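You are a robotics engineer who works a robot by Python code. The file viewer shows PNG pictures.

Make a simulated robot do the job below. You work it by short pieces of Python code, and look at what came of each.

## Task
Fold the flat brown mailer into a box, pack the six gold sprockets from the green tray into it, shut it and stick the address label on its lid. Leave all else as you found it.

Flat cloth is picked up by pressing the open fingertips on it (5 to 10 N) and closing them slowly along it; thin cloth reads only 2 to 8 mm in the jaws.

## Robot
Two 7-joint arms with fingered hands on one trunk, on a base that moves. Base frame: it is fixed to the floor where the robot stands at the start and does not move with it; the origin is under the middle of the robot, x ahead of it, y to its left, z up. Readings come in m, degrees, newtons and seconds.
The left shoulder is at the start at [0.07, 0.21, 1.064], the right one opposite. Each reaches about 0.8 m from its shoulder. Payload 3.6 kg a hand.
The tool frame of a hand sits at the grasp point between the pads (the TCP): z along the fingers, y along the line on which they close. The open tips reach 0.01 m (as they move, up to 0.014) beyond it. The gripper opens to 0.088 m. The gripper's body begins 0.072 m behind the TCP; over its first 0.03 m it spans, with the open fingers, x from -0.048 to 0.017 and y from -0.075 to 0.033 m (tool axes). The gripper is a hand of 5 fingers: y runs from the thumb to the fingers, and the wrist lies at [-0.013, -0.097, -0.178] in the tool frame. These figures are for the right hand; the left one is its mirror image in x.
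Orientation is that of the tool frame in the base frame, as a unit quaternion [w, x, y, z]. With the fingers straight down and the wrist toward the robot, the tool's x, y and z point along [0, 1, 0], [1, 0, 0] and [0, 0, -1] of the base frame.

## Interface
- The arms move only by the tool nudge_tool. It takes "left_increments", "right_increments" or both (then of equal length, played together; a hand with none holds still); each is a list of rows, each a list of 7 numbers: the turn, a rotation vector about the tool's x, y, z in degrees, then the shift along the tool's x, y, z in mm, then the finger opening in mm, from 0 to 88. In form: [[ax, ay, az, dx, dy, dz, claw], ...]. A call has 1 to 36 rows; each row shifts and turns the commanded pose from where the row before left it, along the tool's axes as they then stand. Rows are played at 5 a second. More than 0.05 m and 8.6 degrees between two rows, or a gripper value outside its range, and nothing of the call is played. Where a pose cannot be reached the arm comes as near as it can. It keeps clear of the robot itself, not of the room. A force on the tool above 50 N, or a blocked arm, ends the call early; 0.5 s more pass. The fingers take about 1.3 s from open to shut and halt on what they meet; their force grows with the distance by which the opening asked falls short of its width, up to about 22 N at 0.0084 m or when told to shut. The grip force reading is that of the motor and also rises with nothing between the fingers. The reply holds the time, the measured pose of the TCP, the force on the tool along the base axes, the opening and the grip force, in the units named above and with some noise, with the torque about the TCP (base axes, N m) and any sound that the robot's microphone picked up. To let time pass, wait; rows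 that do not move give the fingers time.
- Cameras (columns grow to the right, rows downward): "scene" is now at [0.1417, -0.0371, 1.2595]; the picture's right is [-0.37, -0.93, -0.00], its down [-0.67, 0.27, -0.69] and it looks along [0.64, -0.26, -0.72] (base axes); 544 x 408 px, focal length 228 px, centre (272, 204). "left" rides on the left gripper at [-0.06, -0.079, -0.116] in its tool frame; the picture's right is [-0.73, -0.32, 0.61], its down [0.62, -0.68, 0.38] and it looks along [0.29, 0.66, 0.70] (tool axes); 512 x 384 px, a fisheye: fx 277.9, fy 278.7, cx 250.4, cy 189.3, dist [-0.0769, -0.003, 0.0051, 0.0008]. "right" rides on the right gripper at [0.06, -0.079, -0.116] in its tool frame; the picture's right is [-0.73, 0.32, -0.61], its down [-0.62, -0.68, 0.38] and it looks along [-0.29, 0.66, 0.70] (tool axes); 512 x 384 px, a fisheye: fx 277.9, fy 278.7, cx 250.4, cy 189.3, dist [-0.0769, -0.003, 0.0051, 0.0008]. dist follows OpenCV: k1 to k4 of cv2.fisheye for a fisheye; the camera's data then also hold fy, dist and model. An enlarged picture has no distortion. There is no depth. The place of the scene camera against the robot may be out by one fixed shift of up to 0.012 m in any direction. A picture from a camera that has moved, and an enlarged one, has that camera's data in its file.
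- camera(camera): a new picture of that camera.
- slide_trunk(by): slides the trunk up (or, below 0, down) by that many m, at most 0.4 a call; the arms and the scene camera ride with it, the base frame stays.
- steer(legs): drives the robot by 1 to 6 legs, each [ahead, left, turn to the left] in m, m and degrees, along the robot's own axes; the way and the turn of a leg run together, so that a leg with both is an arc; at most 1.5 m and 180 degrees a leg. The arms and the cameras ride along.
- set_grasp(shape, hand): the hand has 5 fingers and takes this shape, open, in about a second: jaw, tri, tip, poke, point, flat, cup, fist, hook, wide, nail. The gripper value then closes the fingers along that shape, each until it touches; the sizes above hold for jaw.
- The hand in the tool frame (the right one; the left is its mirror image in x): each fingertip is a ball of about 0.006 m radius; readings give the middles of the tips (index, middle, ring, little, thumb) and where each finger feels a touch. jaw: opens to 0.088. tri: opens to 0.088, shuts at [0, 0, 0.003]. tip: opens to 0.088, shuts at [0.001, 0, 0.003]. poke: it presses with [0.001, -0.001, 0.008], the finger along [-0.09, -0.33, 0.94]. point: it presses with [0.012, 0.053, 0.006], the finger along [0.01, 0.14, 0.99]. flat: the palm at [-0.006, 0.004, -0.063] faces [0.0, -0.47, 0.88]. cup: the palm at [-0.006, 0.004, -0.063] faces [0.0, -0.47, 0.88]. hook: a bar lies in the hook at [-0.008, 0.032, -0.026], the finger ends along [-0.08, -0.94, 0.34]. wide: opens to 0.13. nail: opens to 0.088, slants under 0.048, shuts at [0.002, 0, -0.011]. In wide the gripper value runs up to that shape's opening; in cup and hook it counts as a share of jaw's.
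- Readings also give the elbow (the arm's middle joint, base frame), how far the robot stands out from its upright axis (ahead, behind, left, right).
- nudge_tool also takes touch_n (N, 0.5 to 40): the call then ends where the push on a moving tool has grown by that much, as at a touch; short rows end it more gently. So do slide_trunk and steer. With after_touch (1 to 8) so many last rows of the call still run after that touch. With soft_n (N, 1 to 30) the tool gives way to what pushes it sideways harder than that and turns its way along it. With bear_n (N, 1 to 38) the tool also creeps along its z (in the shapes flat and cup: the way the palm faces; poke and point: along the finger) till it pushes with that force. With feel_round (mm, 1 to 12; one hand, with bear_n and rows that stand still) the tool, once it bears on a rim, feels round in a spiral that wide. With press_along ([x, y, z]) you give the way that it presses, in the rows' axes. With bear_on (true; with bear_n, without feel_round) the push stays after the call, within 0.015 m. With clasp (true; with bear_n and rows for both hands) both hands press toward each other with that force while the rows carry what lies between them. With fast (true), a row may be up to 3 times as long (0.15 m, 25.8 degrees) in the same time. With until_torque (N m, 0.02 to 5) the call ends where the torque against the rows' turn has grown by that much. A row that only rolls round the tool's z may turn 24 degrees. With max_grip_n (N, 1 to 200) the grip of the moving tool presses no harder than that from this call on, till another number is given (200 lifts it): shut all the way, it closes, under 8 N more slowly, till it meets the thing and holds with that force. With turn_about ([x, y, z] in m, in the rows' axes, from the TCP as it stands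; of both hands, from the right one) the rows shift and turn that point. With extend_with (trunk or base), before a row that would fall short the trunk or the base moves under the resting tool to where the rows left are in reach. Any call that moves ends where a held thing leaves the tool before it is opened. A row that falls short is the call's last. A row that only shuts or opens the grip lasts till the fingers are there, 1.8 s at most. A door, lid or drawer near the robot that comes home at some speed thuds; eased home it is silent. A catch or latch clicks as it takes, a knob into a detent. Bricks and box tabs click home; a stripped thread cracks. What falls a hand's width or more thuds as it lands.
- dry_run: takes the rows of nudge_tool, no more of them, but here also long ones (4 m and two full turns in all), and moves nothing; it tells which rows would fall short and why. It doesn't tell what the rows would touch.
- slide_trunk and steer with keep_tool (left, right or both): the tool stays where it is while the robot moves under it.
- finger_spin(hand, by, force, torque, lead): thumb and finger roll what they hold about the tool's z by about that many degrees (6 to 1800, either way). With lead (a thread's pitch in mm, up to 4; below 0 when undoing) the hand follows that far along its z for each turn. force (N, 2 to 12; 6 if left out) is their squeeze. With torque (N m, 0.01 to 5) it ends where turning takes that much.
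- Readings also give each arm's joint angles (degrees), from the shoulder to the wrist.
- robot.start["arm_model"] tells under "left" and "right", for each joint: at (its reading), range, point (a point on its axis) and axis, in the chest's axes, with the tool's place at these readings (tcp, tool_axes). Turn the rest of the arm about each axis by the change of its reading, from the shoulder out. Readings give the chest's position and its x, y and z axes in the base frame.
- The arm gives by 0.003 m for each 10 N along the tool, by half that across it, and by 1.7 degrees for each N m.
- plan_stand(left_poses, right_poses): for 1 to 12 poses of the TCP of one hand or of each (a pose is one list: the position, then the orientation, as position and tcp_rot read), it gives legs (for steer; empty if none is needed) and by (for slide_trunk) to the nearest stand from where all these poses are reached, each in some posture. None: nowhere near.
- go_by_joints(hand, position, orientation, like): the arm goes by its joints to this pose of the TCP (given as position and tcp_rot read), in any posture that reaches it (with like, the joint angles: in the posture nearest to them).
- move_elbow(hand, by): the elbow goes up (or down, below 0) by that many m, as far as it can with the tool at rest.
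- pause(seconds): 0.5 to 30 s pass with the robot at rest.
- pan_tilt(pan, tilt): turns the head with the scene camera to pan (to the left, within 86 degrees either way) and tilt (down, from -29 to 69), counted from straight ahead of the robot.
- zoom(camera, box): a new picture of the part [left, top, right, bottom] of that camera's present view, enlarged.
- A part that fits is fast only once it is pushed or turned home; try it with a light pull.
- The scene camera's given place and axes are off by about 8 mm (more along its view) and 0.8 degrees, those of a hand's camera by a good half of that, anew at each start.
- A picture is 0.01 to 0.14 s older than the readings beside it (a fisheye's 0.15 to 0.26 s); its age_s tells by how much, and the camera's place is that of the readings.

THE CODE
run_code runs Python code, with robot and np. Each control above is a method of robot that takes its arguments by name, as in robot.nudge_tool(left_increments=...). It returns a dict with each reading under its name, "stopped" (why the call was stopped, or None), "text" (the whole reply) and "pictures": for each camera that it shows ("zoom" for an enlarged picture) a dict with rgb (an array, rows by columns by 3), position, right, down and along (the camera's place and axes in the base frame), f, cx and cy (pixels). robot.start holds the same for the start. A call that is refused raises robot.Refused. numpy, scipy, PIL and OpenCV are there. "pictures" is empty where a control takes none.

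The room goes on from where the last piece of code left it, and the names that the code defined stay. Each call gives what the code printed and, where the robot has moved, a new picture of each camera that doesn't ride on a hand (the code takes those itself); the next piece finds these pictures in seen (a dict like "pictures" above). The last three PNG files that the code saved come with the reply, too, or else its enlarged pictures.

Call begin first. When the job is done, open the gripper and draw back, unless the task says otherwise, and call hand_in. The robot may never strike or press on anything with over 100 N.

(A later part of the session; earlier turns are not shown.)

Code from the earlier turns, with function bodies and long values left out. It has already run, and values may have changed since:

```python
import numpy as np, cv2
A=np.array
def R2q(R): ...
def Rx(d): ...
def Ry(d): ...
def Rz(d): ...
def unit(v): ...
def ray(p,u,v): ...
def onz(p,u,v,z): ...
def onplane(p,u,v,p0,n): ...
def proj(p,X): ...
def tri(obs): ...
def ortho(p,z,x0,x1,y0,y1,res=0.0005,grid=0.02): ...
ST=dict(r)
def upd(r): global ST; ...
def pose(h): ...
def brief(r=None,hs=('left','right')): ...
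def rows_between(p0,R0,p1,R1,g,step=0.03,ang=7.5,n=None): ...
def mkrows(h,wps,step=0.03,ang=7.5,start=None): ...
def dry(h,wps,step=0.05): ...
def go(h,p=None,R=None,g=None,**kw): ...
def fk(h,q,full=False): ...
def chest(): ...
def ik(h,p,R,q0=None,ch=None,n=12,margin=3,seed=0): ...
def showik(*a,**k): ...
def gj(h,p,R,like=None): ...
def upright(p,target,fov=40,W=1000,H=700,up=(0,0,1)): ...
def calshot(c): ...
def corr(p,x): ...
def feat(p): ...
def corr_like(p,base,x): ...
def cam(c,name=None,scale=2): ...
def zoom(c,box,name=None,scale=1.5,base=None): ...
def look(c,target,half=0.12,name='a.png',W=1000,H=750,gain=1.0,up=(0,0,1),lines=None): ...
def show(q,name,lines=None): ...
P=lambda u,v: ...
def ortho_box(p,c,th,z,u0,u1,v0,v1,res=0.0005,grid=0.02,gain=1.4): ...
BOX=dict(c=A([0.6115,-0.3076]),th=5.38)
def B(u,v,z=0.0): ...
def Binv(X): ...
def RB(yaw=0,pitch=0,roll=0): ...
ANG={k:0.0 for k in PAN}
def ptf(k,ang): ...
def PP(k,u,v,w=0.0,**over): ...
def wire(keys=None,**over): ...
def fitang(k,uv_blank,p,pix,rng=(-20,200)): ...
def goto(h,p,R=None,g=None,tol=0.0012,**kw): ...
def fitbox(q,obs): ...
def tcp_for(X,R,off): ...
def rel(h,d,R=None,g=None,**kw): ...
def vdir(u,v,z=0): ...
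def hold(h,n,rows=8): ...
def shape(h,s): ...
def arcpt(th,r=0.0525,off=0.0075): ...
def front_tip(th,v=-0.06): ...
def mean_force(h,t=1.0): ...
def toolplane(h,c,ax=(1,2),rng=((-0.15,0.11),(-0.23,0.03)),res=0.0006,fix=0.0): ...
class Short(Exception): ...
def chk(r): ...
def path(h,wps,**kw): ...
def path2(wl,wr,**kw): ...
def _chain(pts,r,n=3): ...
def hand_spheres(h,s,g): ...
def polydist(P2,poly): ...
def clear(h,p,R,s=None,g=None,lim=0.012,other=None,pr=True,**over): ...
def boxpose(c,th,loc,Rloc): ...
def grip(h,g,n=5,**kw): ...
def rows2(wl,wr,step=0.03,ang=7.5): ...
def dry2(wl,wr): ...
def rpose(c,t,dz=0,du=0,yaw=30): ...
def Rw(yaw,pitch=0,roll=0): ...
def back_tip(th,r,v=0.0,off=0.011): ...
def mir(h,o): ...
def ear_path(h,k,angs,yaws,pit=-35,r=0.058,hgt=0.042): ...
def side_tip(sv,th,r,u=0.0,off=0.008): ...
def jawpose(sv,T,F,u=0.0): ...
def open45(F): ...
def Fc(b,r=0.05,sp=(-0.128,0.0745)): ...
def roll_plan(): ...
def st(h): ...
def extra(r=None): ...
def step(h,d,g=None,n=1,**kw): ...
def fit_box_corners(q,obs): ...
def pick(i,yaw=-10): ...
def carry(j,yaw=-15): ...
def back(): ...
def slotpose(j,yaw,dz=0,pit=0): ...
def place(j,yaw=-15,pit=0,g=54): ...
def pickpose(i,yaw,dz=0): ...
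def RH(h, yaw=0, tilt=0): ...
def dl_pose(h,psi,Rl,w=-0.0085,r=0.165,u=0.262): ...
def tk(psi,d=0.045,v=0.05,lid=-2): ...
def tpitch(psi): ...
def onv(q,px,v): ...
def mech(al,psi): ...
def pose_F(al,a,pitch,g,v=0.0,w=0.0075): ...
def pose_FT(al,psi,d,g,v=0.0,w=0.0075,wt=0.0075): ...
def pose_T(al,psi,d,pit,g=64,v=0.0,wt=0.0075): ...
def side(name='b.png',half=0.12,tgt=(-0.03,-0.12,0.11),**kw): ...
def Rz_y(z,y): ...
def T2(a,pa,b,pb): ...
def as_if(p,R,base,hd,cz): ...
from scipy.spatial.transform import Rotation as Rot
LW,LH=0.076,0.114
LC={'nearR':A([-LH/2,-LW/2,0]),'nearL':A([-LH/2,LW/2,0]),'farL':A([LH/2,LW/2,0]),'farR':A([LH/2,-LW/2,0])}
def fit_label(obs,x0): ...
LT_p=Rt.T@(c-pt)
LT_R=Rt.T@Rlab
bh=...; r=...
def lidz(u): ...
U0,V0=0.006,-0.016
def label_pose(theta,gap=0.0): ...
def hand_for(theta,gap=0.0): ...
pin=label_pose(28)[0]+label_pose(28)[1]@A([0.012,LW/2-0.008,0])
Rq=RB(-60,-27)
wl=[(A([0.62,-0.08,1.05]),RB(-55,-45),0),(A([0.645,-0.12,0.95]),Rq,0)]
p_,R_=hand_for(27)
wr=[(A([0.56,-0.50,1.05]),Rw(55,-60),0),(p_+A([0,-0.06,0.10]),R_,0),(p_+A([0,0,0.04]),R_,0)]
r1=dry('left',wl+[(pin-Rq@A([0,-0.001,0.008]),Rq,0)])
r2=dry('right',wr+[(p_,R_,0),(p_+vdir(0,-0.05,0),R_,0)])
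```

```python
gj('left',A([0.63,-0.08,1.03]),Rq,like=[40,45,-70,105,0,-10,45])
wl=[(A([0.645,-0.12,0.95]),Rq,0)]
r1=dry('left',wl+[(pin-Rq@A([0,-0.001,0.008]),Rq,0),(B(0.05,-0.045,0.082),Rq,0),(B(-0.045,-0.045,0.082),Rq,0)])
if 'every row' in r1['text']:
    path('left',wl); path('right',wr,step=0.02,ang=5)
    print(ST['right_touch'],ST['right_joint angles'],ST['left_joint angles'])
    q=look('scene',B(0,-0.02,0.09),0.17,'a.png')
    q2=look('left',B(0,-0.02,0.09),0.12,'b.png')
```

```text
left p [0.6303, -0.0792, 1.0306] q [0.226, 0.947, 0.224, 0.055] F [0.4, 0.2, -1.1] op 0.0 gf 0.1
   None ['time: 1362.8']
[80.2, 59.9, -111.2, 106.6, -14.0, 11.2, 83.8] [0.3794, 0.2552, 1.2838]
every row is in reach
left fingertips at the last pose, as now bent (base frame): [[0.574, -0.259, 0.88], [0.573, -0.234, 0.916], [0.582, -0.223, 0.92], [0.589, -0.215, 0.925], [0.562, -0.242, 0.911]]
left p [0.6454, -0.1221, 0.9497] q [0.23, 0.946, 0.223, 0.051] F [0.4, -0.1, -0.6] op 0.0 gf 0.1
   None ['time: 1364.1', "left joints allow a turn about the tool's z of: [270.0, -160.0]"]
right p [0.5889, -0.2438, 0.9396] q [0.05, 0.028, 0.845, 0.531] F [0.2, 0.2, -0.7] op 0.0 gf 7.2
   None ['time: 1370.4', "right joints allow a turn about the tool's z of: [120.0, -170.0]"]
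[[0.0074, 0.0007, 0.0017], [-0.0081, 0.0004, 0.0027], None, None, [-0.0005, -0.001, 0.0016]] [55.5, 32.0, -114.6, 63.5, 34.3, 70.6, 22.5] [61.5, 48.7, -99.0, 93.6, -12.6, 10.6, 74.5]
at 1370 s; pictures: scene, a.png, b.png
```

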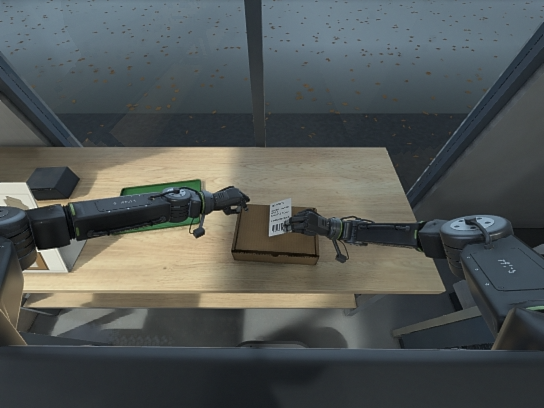

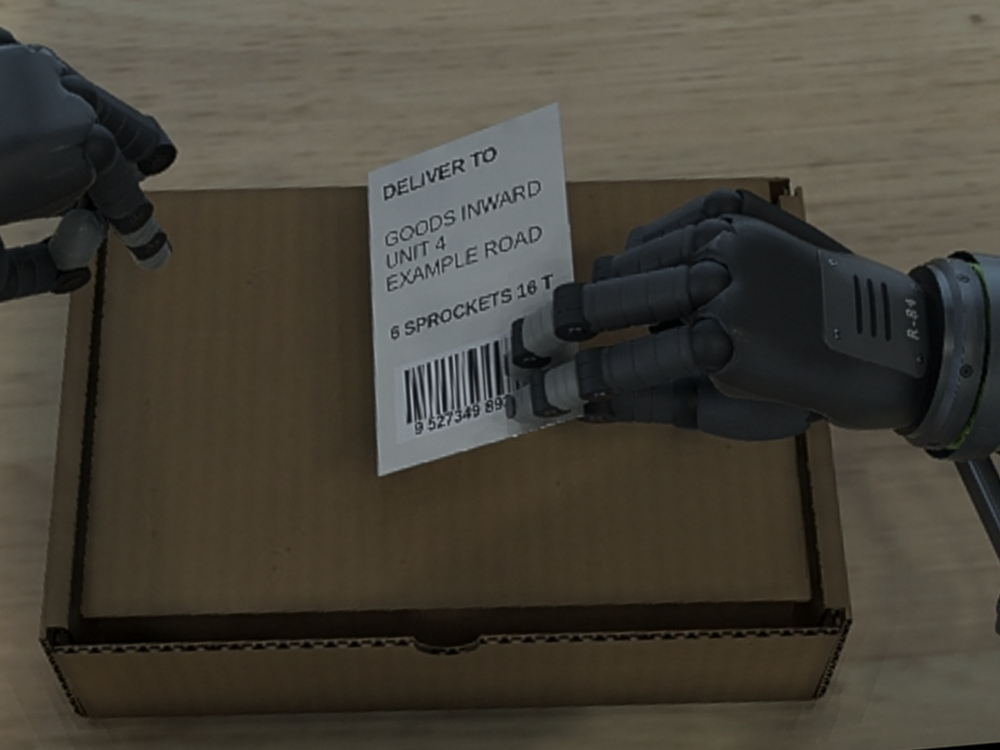

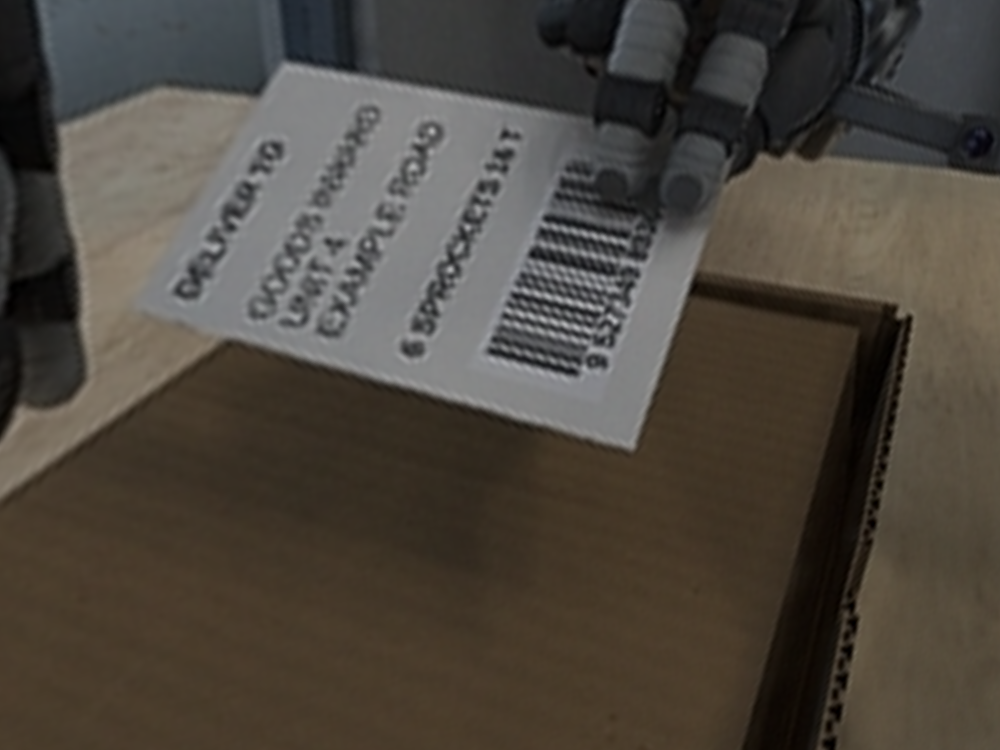

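```python
pt,Rt=pose('right')
obs=[(q,'nearL',(379,476),1),(q,'farL',(368,172),1),(q,'farR',(558,102),1),(q2,'nearL',(635,451),1),(q2,'farL',(131,307),1),(q2,'farR',(282,61),1)]
c0=pt+Rt@LT_p
c,Rlab,fun=fit_label(obs,np.r_[c0,Rot.from_matrix(Rt@LT_R).as_rotvec()]); print(fun.round(1))
for k in LC: print(k,(Binv(c+Rlab@LC[k])*1000).round(1),(Binv(c0+Rt@LT_R@LC[k])*1000).round(1))
print('lid front R',(Binv(T2(q,(809,600),q2,(857,323))[0])*1000).round(1))
for px in [(82,617),(809,600),(770,178)]: print((Binv(onz(q,*px,0.8+(0.072 if px[1]>300 else 0.0765)))*1000).round(1))
```

```text
[ 0.  -1.  -0.1 -0.9  0.9 -1.7  1.3  0.3 -1.6  1.8  1.8 -0.5]
nearR [-45.9 -45.  144.7] [-47.6 -46.5 147.4]
nearL [-45.1  20.2 105.5] [-46.6  21.1 112.6]
farL [ 68.5  24.  114.1] [ 67.4  20.7 115.5]
farR [ 67.8 -41.1 153.3] [ 66.3 -46.8 150.2]
lid front R [ -75.4 -120.6   71. ]
[-77.9 119.2  72. ]
[ -77.6 -120.1   72. ]
[  88.5 -121.2   76.5]
at 1370 s; pictures: none, as the robot has not moved
```

```python
r=upd(robot.slide_trunk(by=-0.06,keep_tool='both')); brief(r); print(ST['right_joint angles'],ST['left_joint angles'])
q=look('scene',B(0,-0.02,0.11),0.12,'a.png')
q2=look('left',B(0.01,-0.01,0.11),0.1,'b.png',gain=1.3)
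q3=look('right',pose('right')[0]+A([0.03,0.03,-0.025]),0.1,'c.png',gain=1.5)
```

```text
left p [0.6457, -0.1207, 0.949] q [0.229, 0.946, 0.224, 0.052] F [-0.2, -0.3, 0.3] op 0.0 gf 0.1
right p [0.5867, -0.2448, 0.9398] q [0.05, 0.028, 0.846, 0.531] F [0.4, -0.5, 0.1] op 0.0 gf 7.2
   None ['time: 1371.9']
[63.5, 39.4, -115.7, 79.4, 35.9, 62.9, 22.3] [75.3, 52.2, -107.9, 102.2, -13.1, 7.5, 83.0]
at 1372 s; pictures: scene, a.png, b.png, c.png
```

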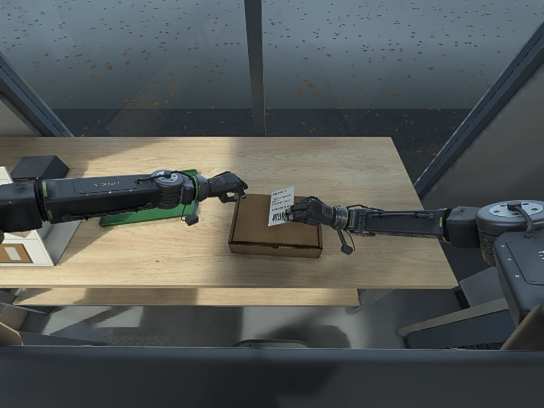

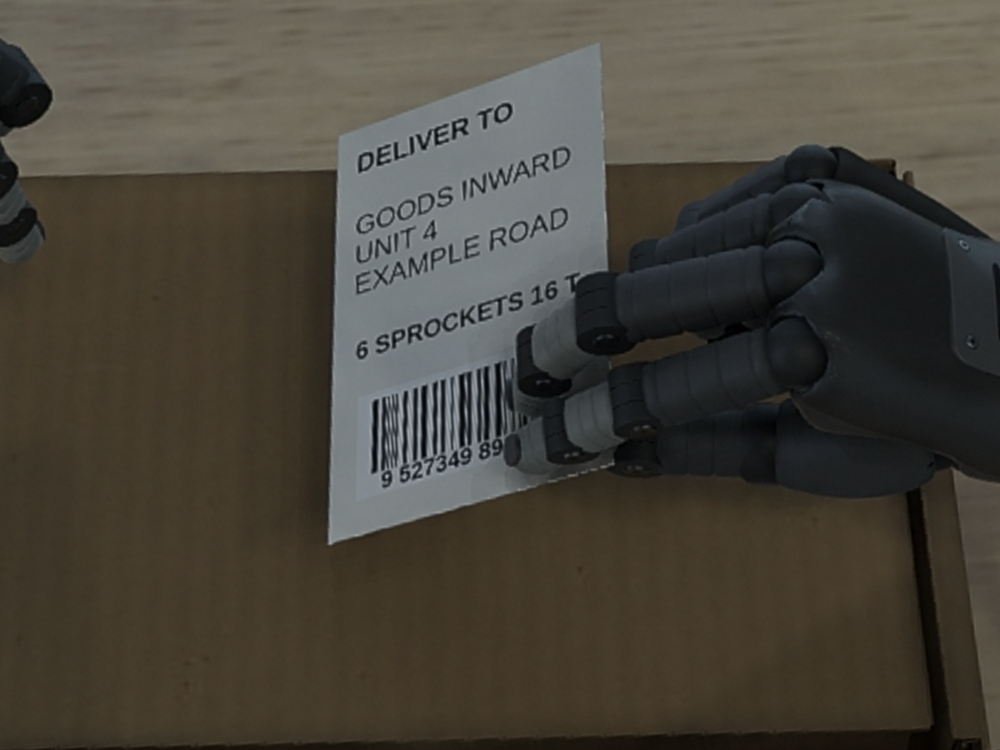

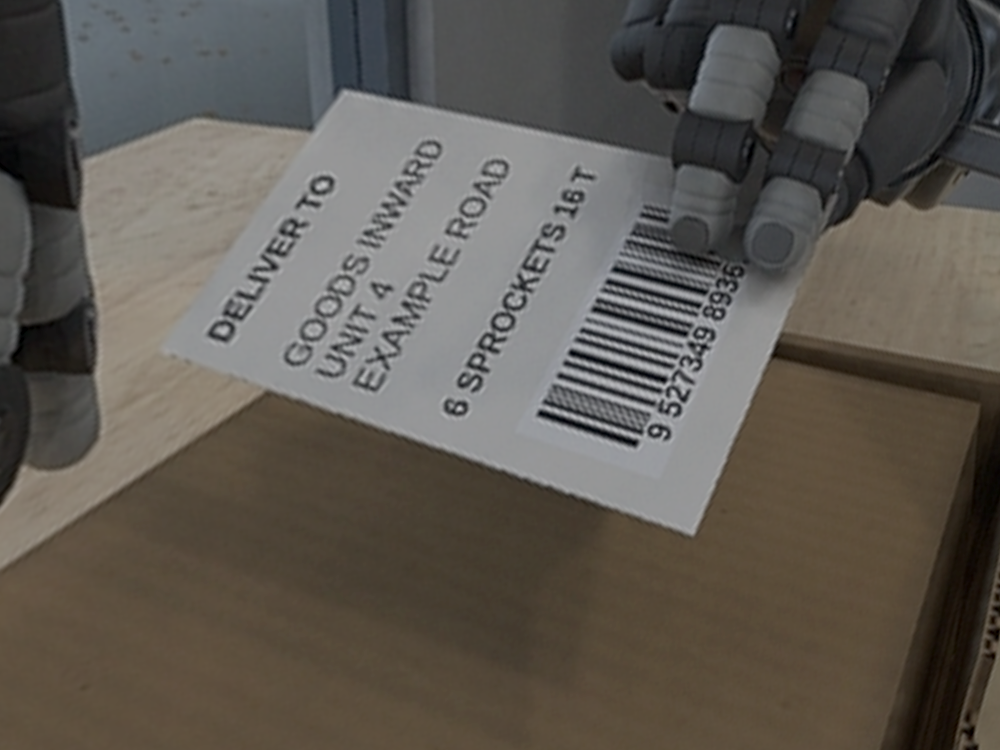

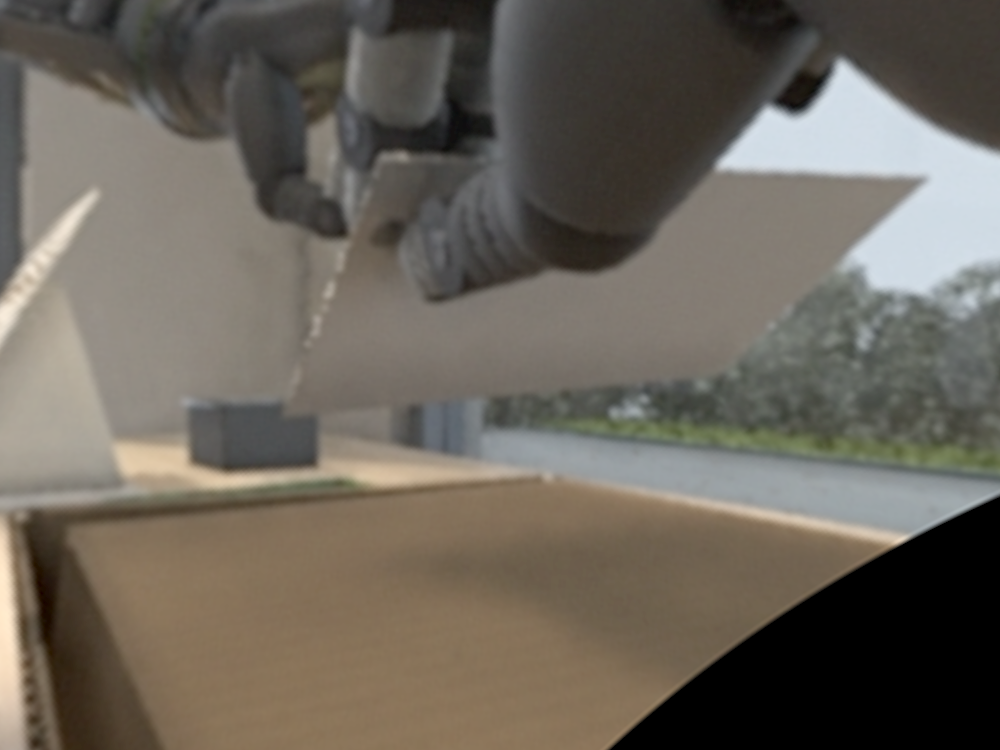

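```python
pt,Rt=pose('right')
obs=[(q,'nearL',(329,545),1),(q,'farL',(339,137),1),(q,'farR',(601,43),1),(q2,'nearL',(695,536),1),(q2,'farL',(161,352),1),(q2,'farR',(343,89),1),
     (q3,'nearR',(380,152),.6),(q3,'nearL',(284,417),.6),(q3,'farL',(728,373),.6),(q3,'farR',(928,179),.6)]
c0=pt+Rt@LT_p
c,Rlab,fun=fit_label(obs,np.r_[c0,Rot.from_matrix(Rt@LT_R).as_rotvec()]); print(fun.round(1))
for k in LC: print(k,(Binv(c+Rlab@LC[k])*1000).round(1),(Binv(c0+Rt@LT_R@LC[k])*1000).round(1))
LT_p=Rt.T@(c-pt); LT_R=Rt.T@Rlab; print(LT_p,LT_R.round(3))
for th in [27,30]:
    p_,R_=hand_for(th); print(th,p_.round(4),R_[:,2].round(2),end=' '); clear('right',p_,R_,'jaw',2,lim=0.02)
```

```text
[-3.4 -5.2  0.7 -3.  -1.3 -4.3  6.1  3.7  0.6  1.8  3.8  0.4  2.4  0.8  2.6 -0.6 -2.8  2.7  2.7 -1.5]
nearR [-46.5 -42.9 146.5] [-49.8 -47.6 147.6]
nearL [-42.4  21.5 106.4] [-48.7  19.9 112.7]
farL [ 71.3  18.9 113.7] [ 65.3  19.6 115.6]
farR [ 67.2 -45.5 153.8] [ 64.2 -47.9 150.4]
[-0.0453 -0.0005  0.0272] [[-1.     0.01   0.017]
 [ 0.016 -0.11   0.994]
 [ 0.012  0.994  0.109]]
27 [ 0.5807 -0.2464  0.9014] [ 0.08  0.93 -0.35]     right wrist-SR 7, wrist-PR 7, palm-SR 8, palm-PR 8, palm-IR 10, wrist-FR 12, palm-FR 12, wrist-IR 14
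30 [ 0.5807 -0.2449  0.9044] [ 0.08  0.91 -0.4 ]     right wrist-SR 12, wrist-PR 12, palm-SR 16, palm-PR 16, wrist-FR 16, palm-IR 17, wrist-IR 17, thumb-lid 18
at 1372 s; pictures: none, as the robot has not moved
```

```python
p_,R_=hand_for(32); print(p_,R_[:,2])
goto('right',p_+A([0,0,0.008]),R_,0,step=0.008)
for dz in [0.003,0.0,-0.003]:
    r=go('right',p_+A([0,0,dz]),R_,0,quiet=True,step=0.002); print(dz,r['right_position'],r['right_force'],r['right_touch'],extra())
q=look('scene',B(0,-0.02,0.085),0.12,'a.png')
q2=look('left',B(0.01,-0.01,0.085),0.1,'b.png',gain=1.3)
q3=look('right',pose('right')[0]+A([0.03,0.03,-0.025]),0.1,'c.png',gain=1.5)
```

```text
[ 0.5808 -0.2438  0.9064] [ 0.0768  0.8979 -0.4335]
right p [0.5805, -0.2441, 0.9145] q [0.033, 0.029, 0.848, 0.528] F [-0.4, 0.1, -0.3] op 0.0 gf 6.9
   None ['time: 1374.6', "right joints allow a turn about the tool's z of: [120.0, -170.0]"]
0.003 [0.5799, -0.2436, 0.9091] [0.4, -0.1, 0.7] [[0.0073, 0.0001, 0.0015], [-0.0078, 0.0, 0.0038], None, None, [-0.0001, 0.0002, 0.0023]] []
0.0 [0.5812, -0.2435, 0.907] [-0.6, -0.1, -0.3] [[0.0071, -0.0003, 0.0013], [-0.008, -0.0003, 0.0038], None, None, [0.0002, -0.0003, 0.0018]] []
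-0.003 [0.5806, -0.2445, 0.9017] [0.0, -0.5, 0.1] [[0.0072, 0.0006, 0.0029], [-0.0079, 0.0011, 0.0032], None, None, [-0.0007, 0.0008, 0.0019]] []
at 1377 s; pictures: scene, a.png, b.png, c.png
```

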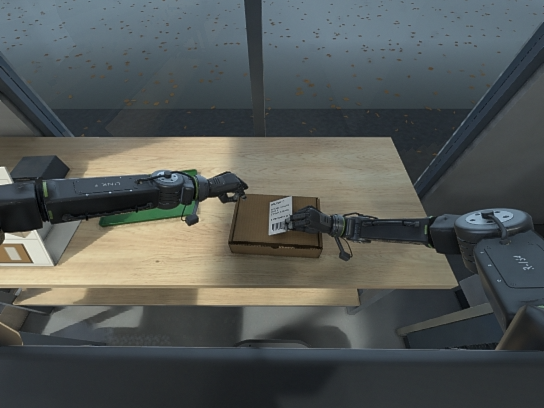

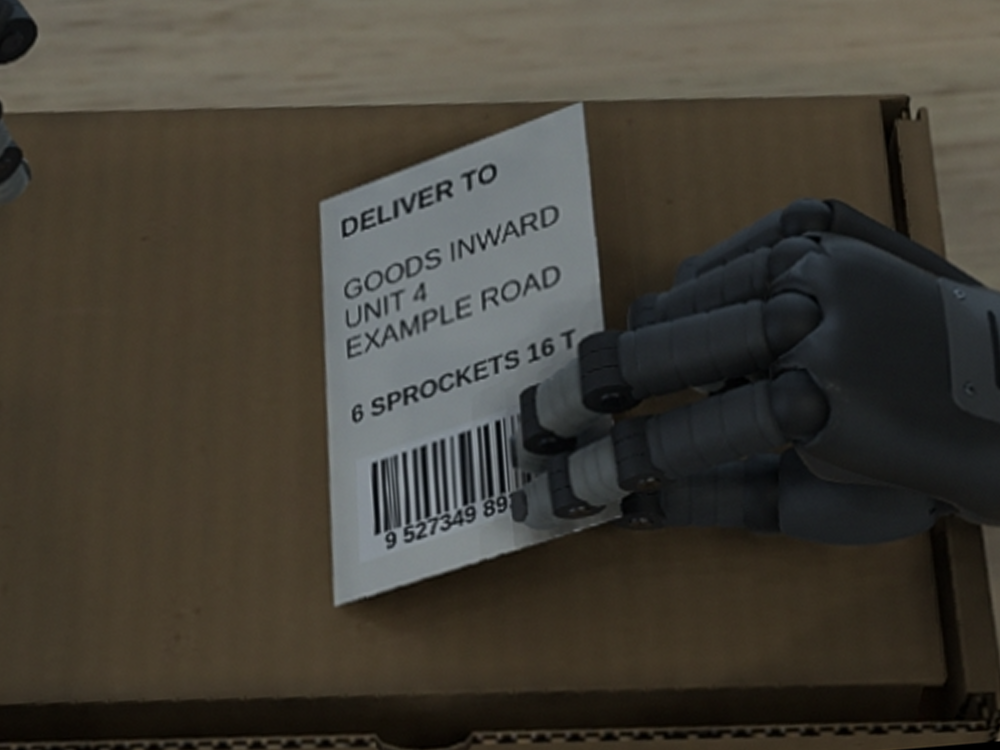

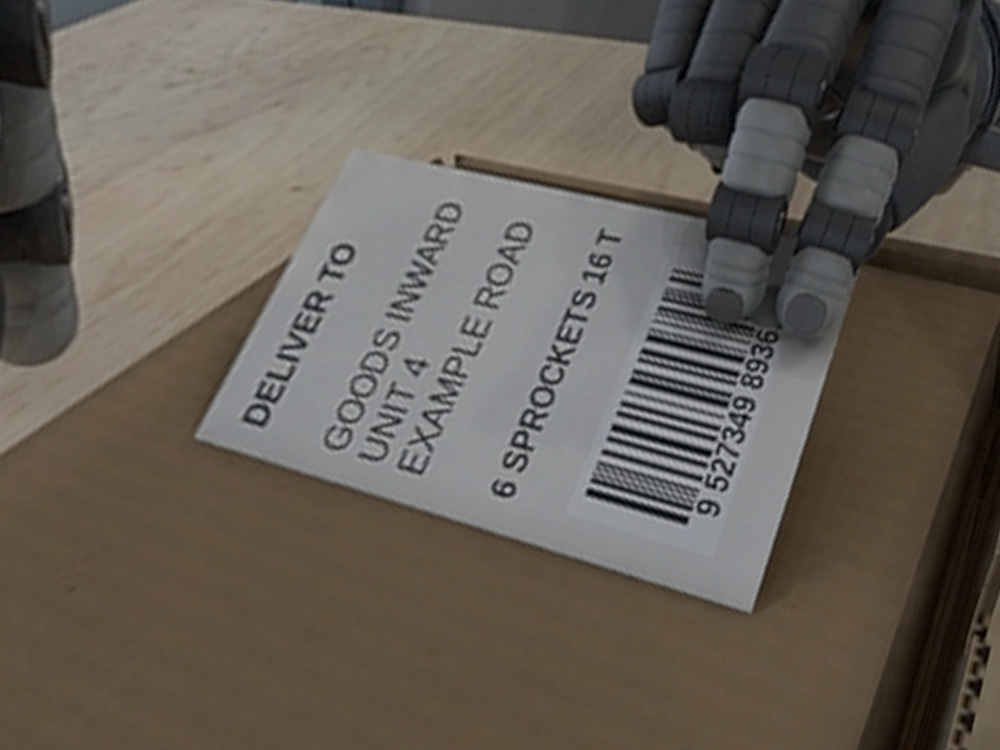

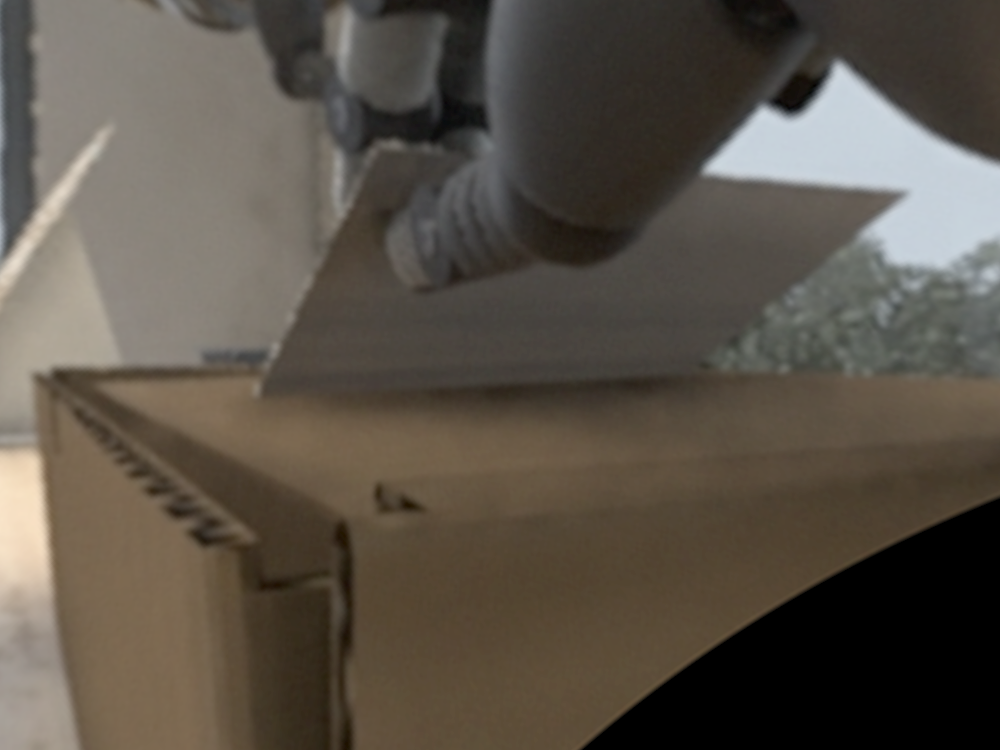

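```python
nL=Binv(onz(q,335,606,0.8+lidz(-0.05))); fL=Binv(onz(q,320,202,0.8+lidz(0.063))); print(nL*1000,fL*1000)
nL2=Binv(onz(q2,753,613,0.8+lidz(-0.05))); fL2=Binv(onz(q2,194,437,0.8+lidz(0.063))); print(nL2*1000,fL2*1000)
print(ST['left_fingertips'])
TIP=A(ST['left_fingertips'][0])
Rq=RB(-60,-24)
vE=(nL[1]+fL[1]+nL2[1]+fL2[1])/4
ball=B(0.012,vE-0.006,lidz(0.012)+0.0105)
pq=ball-Rq@TIP
clear('left',pq,Rq,'poke',0,lim=0.03,other=pose('right'))
goto('left',pq+A([0,0,0.03]),Rq,0,step=0.015)
goto('left',pq+A([0,0,0.004]),Rq,0,step=0.005,touch_n=4); st('left')
q2=look('left',B(0.01,0.0,0.085),0.08,'b.png',gain=1.3)
q=look('scene',B(0,-0.02,0.085),0.12,'a.png')
```

```text
[-54.9837  19.793   72.8863] [58.4884 24.2494 75.8454]
[-52.6669  20.4082  72.8863] [60.148  25.0697 75.8454]
[[-0.0022, 0.0012, 0.0022], [0.0083, -0.0035, -0.0399], [0.0215, -0.006, -0.0455], [0.0307, -0.0078, -0.0519], [-0.0045, -0.0022, -0.0341]]
    left index-lid 5, thumb-lid 17, middle-lid 29
left p [0.6372, -0.1939, 0.9168] q [0.202, 0.952, 0.224, 0.048] F [-0.2, -0.3, 0.0] op 0.0 gf 0.0
   None ['time: 1380.0', "left joints allow a turn about the tool's z of: [280.0, -140.0]"]
left p [0.6377, -0.1934, 0.8904] q [0.201, 0.952, 0.224, 0.047] F [0.3, 0.2, -0.1] op 0.0 gf 0.1
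   None ['time: 1381.7', "left joints allow a turn about the tool's z of: [280.0, -140.0]"]
F [0.3, 0.2, -0.1] op 0.0 gf 0.1 touch [] [] None
at 1382 s; pictures: scene, b.png, a.png
```

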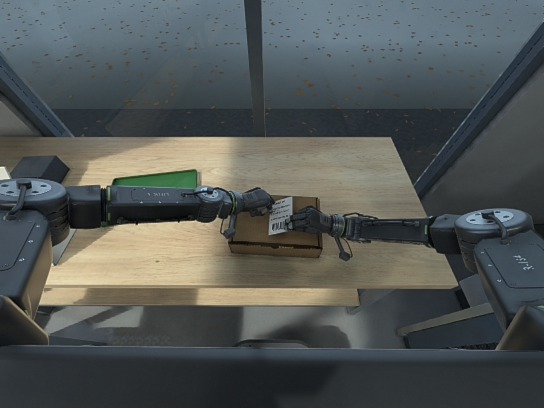

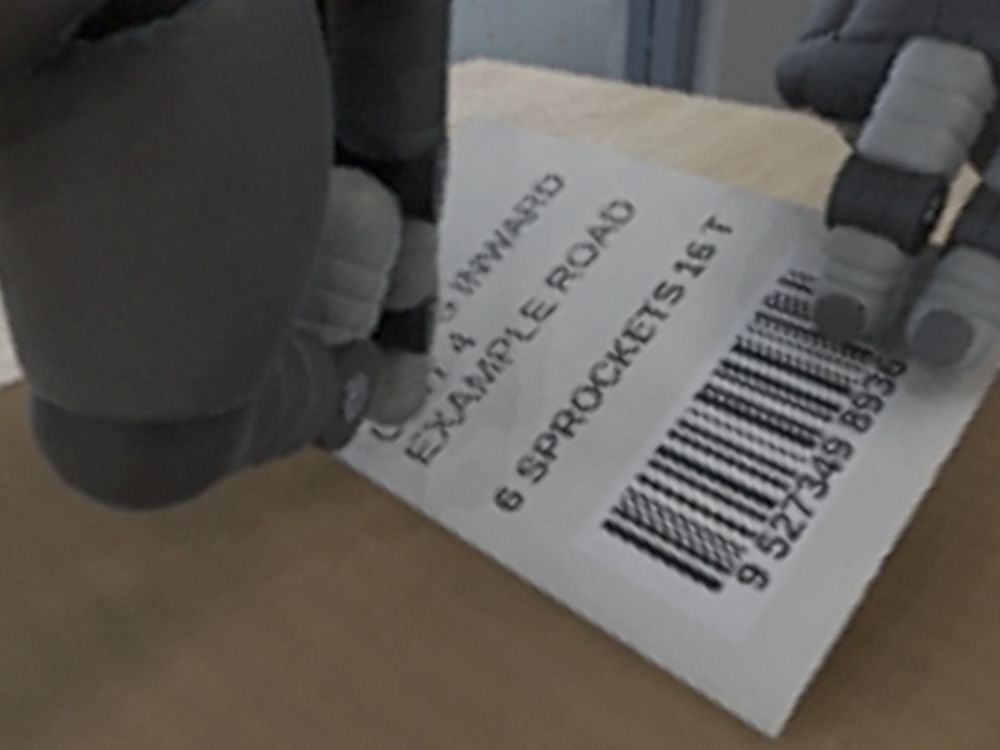

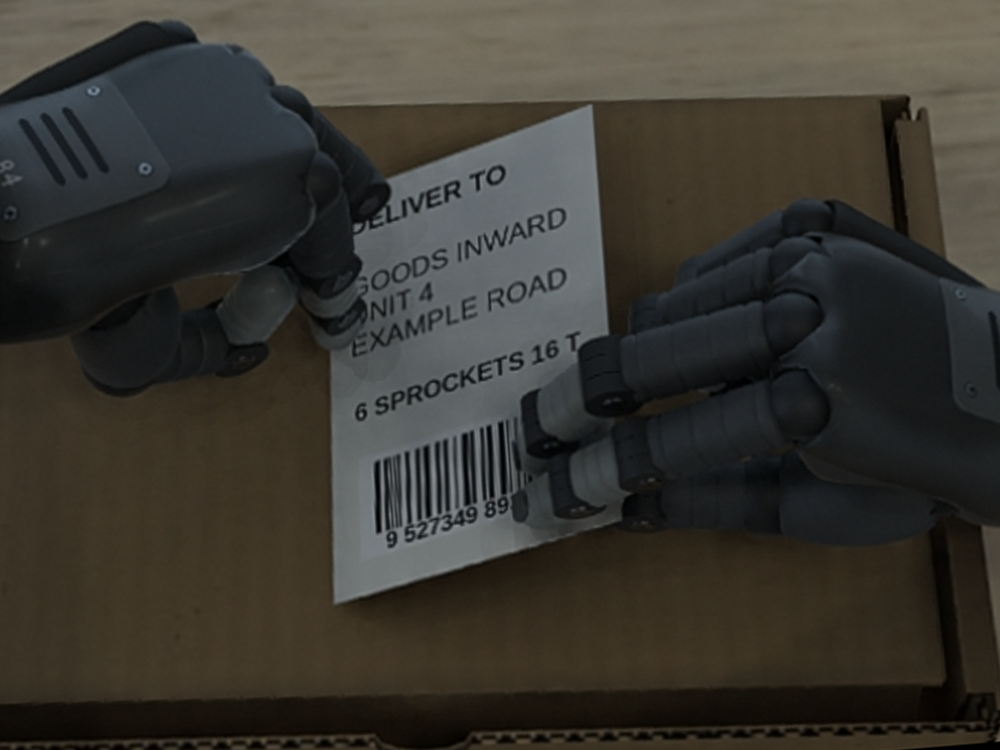

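```python
go('left',pq+vdir(0,-0.002,0.001),Rq,0,quiet=True,step=0.002); st('left')
hold('left',2.0,rows=10); st('left'); st('right')
q=look('scene',B(0,-0.02,0.085),0.12,'a.png')
q3=look('right',pose('right')[0]+A([0.03,0.03,-0.025]),0.1,'c.png',gain=1.5)
```

```text
F [-0.9, 0.5, 0.3] op 0.0 gf 0.0 touch [] [] None
hold left [0.7, 1.8, 2.0] [0.6379, -0.1951, 0.8868] [[-0.0046, 0.003, 0.0087], None, None, None, None]
F [0.7, 1.8, 2.0] op 0.0 gf 0.2 touch [[13, 10, 80], None, None, None, None] [] None
F [0.2, -0.5, -0.4] op 0.0 gf 6.9 touch [[-47, -33, 101], [-34, -32, 101], None, None, [-41, -34, 99]] [] None
at 1385 s; pictures: scene, a.png, c.png
```

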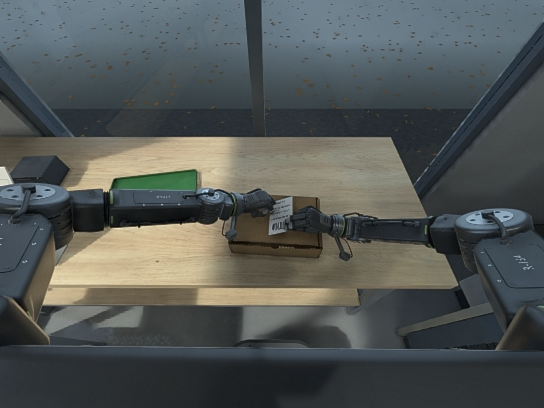

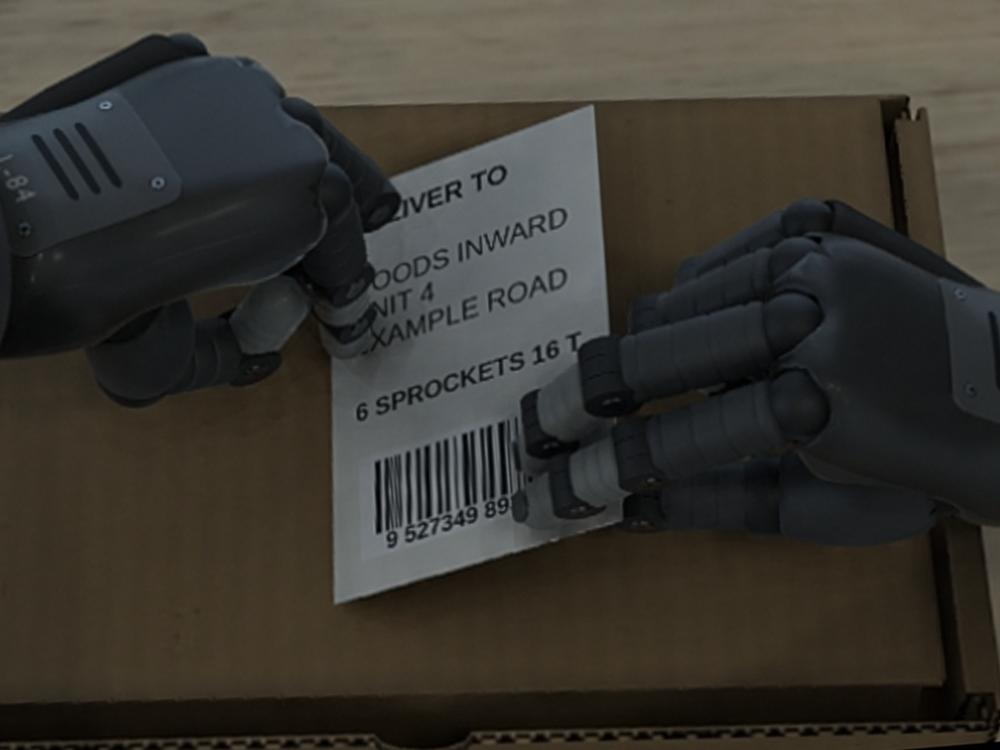

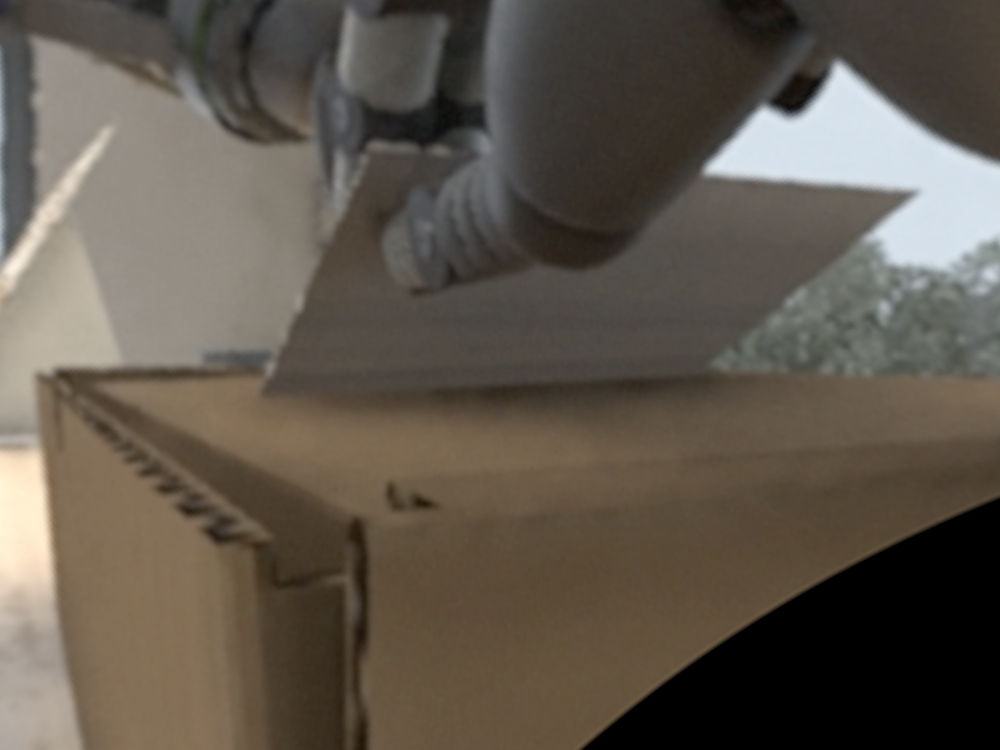

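```python
grip('right',12,n=5); st('right'); st('left')
q3=look('right',pose('right')[0]+A([0.03,0.03,-0.025]),0.1,'c.png',gain=1.5)
p_,R_=pose('right')
for dv in [0.012,0.024,0.04]:
    r=go('right',p_+vdir(0,-dv,0.0),R_,12,quiet=True,step=0.003); st('right'); print('  L',ST['left_force'],ST['left_position'],extra())
q=look('scene',B(0,-0.02,0.085),0.12,'a.png')
q4=look('right',B(0,-0.02,0.08),0.1,'b.png',gain=1.5)
```

```text
right p [0.5805, -0.2448, 0.9018] q [0.028, 0.027, 0.846, 0.532] F [-0.4, -1.1, -0.7] op 0.0133 gf 0.1
   None ['time: 1386.7', "right joints allow a turn about the tool's z of: [120.0, -170.0]"]
None
F [-0.4, -1.1, -0.7] op 0.0133 gf 0.1 touch [] [] None
F [0.9, 0.0, 0.6] op 0.0 gf 0.0 touch [[12, 10, 78], None, None, None, None] [] None
F [-0.3, 0.4, -0.6] op 0.0133 gf 0.0 touch [] [] None
  L [-0.8, 0.9, 1.2] [0.6378, -0.1957, 0.8836] []
F [0.4, -0.4, 0.6] op 0.0133 gf 0.0 touch [] [] None
  L [0.6, -0.1, 1.0] [0.6377, -0.1961, 0.8826] []
F [0.5, -0.2, 0.1] op 0.0133 gf 0.0 touch [] [] None
  L [-0.3, 0.4, 1.6] [0.6383, -0.1971, 0.8812] []
at 1391 s; pictures: scene, c.png, a.png, b.png
```

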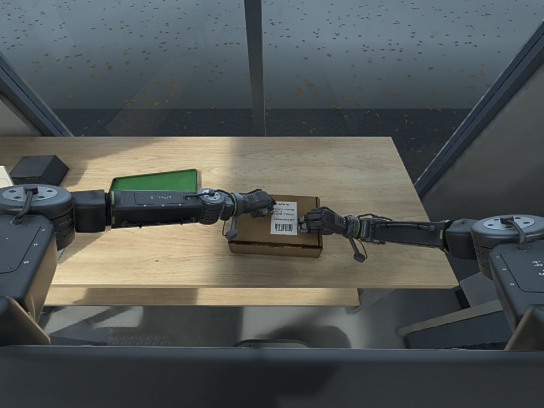

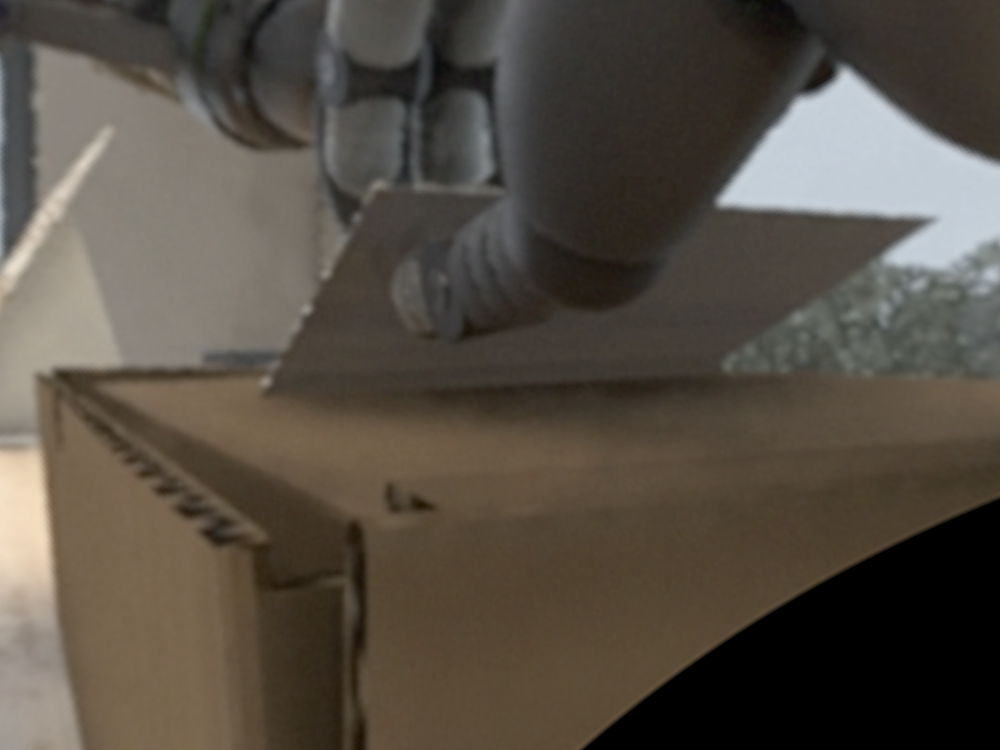

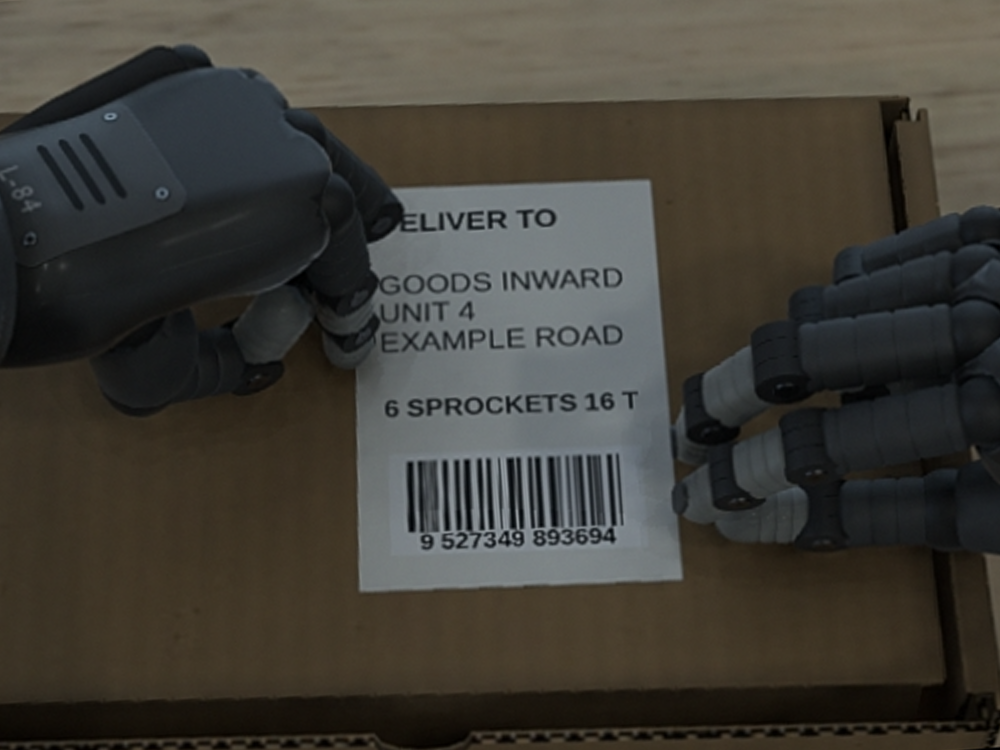

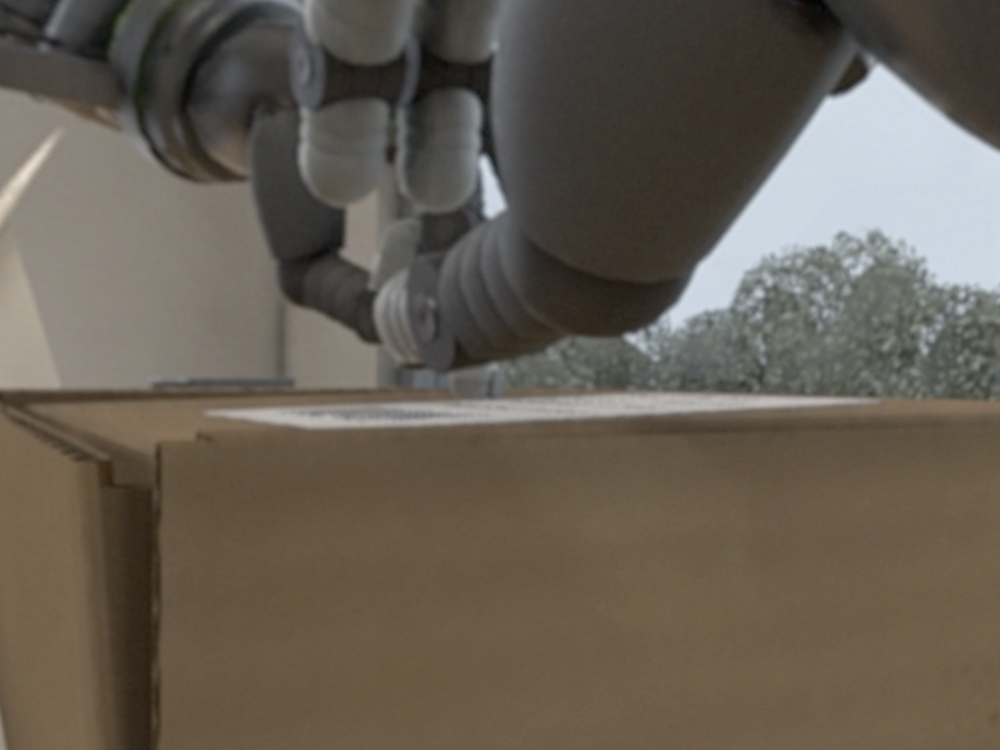

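```python
p_,R_=pose('right')
path('right',[(p_+vdir(0,-0.04,0.03),R_,12),(p_+vdir(0,-0.14,0.07),R_,12)],quiet=True)
cs=[Binv(onz(q,*px,0.8+lidz(u))) for px,u in [((360,592),-0.05),((682,579),-0.05),((650,179),0.063)]]
print(np.round(A(cs)*1000,1)); LU=(cs[0][0]+cs[1][0])/4+cs[2][0]/2; LV=(cs[0][1]+cs[1][1])/2; print(LU,LV)
def fp(u,v,h): return B(u,v,lidz(u)+0.006+h)-Rq@TIP
def press(u,v,N,rows=10):
    p0=pose('left')[0]
    path('left',[(p0+A([0,0,0.008]),Rq,0),(fp(u,v,0.008),Rq,0),(fp(u,v,0.001),Rq,0)],quiet=True,step=0.015)
    r=upd(robot.nudge_tool(left_increments=[[0,0,0,0,0,0,0]]*rows,bear_n=N)); print((round(u,3),round(v,3)),end=' '); st('left')
    return r
press(LU,LV,9,rows=15); print(ST['text'].split('\n')[-3:])
q=look('scene',B(0,-0.02,0.085),0.17,'a.png')
```

```text
[[-51.5  13.9  72.9]
 [-49.8 -61.5  72.9]
 [ 63.9 -59.7  75.8]]
0.006600539984957247 -0.02382006912535388
(np.float64(0.007), np.float64(-0.024)) F [-2.2, 1.3, 9.6] op 0.0 gf 0.0 touch [[7, -28, 73], None, None, None, None] [] None
['chest position: [0.1408, -0.2078, 1.2621]', 'chest axes: [[1.0, 0.0034, -0.0013], [-0.0034, 1.0, 0.0005], [0.0013, -0.0005, 1.0]]', 'head pan, tilt: [0.1, 55.1]']
at 1398 s; pictures: scene, a.png
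```

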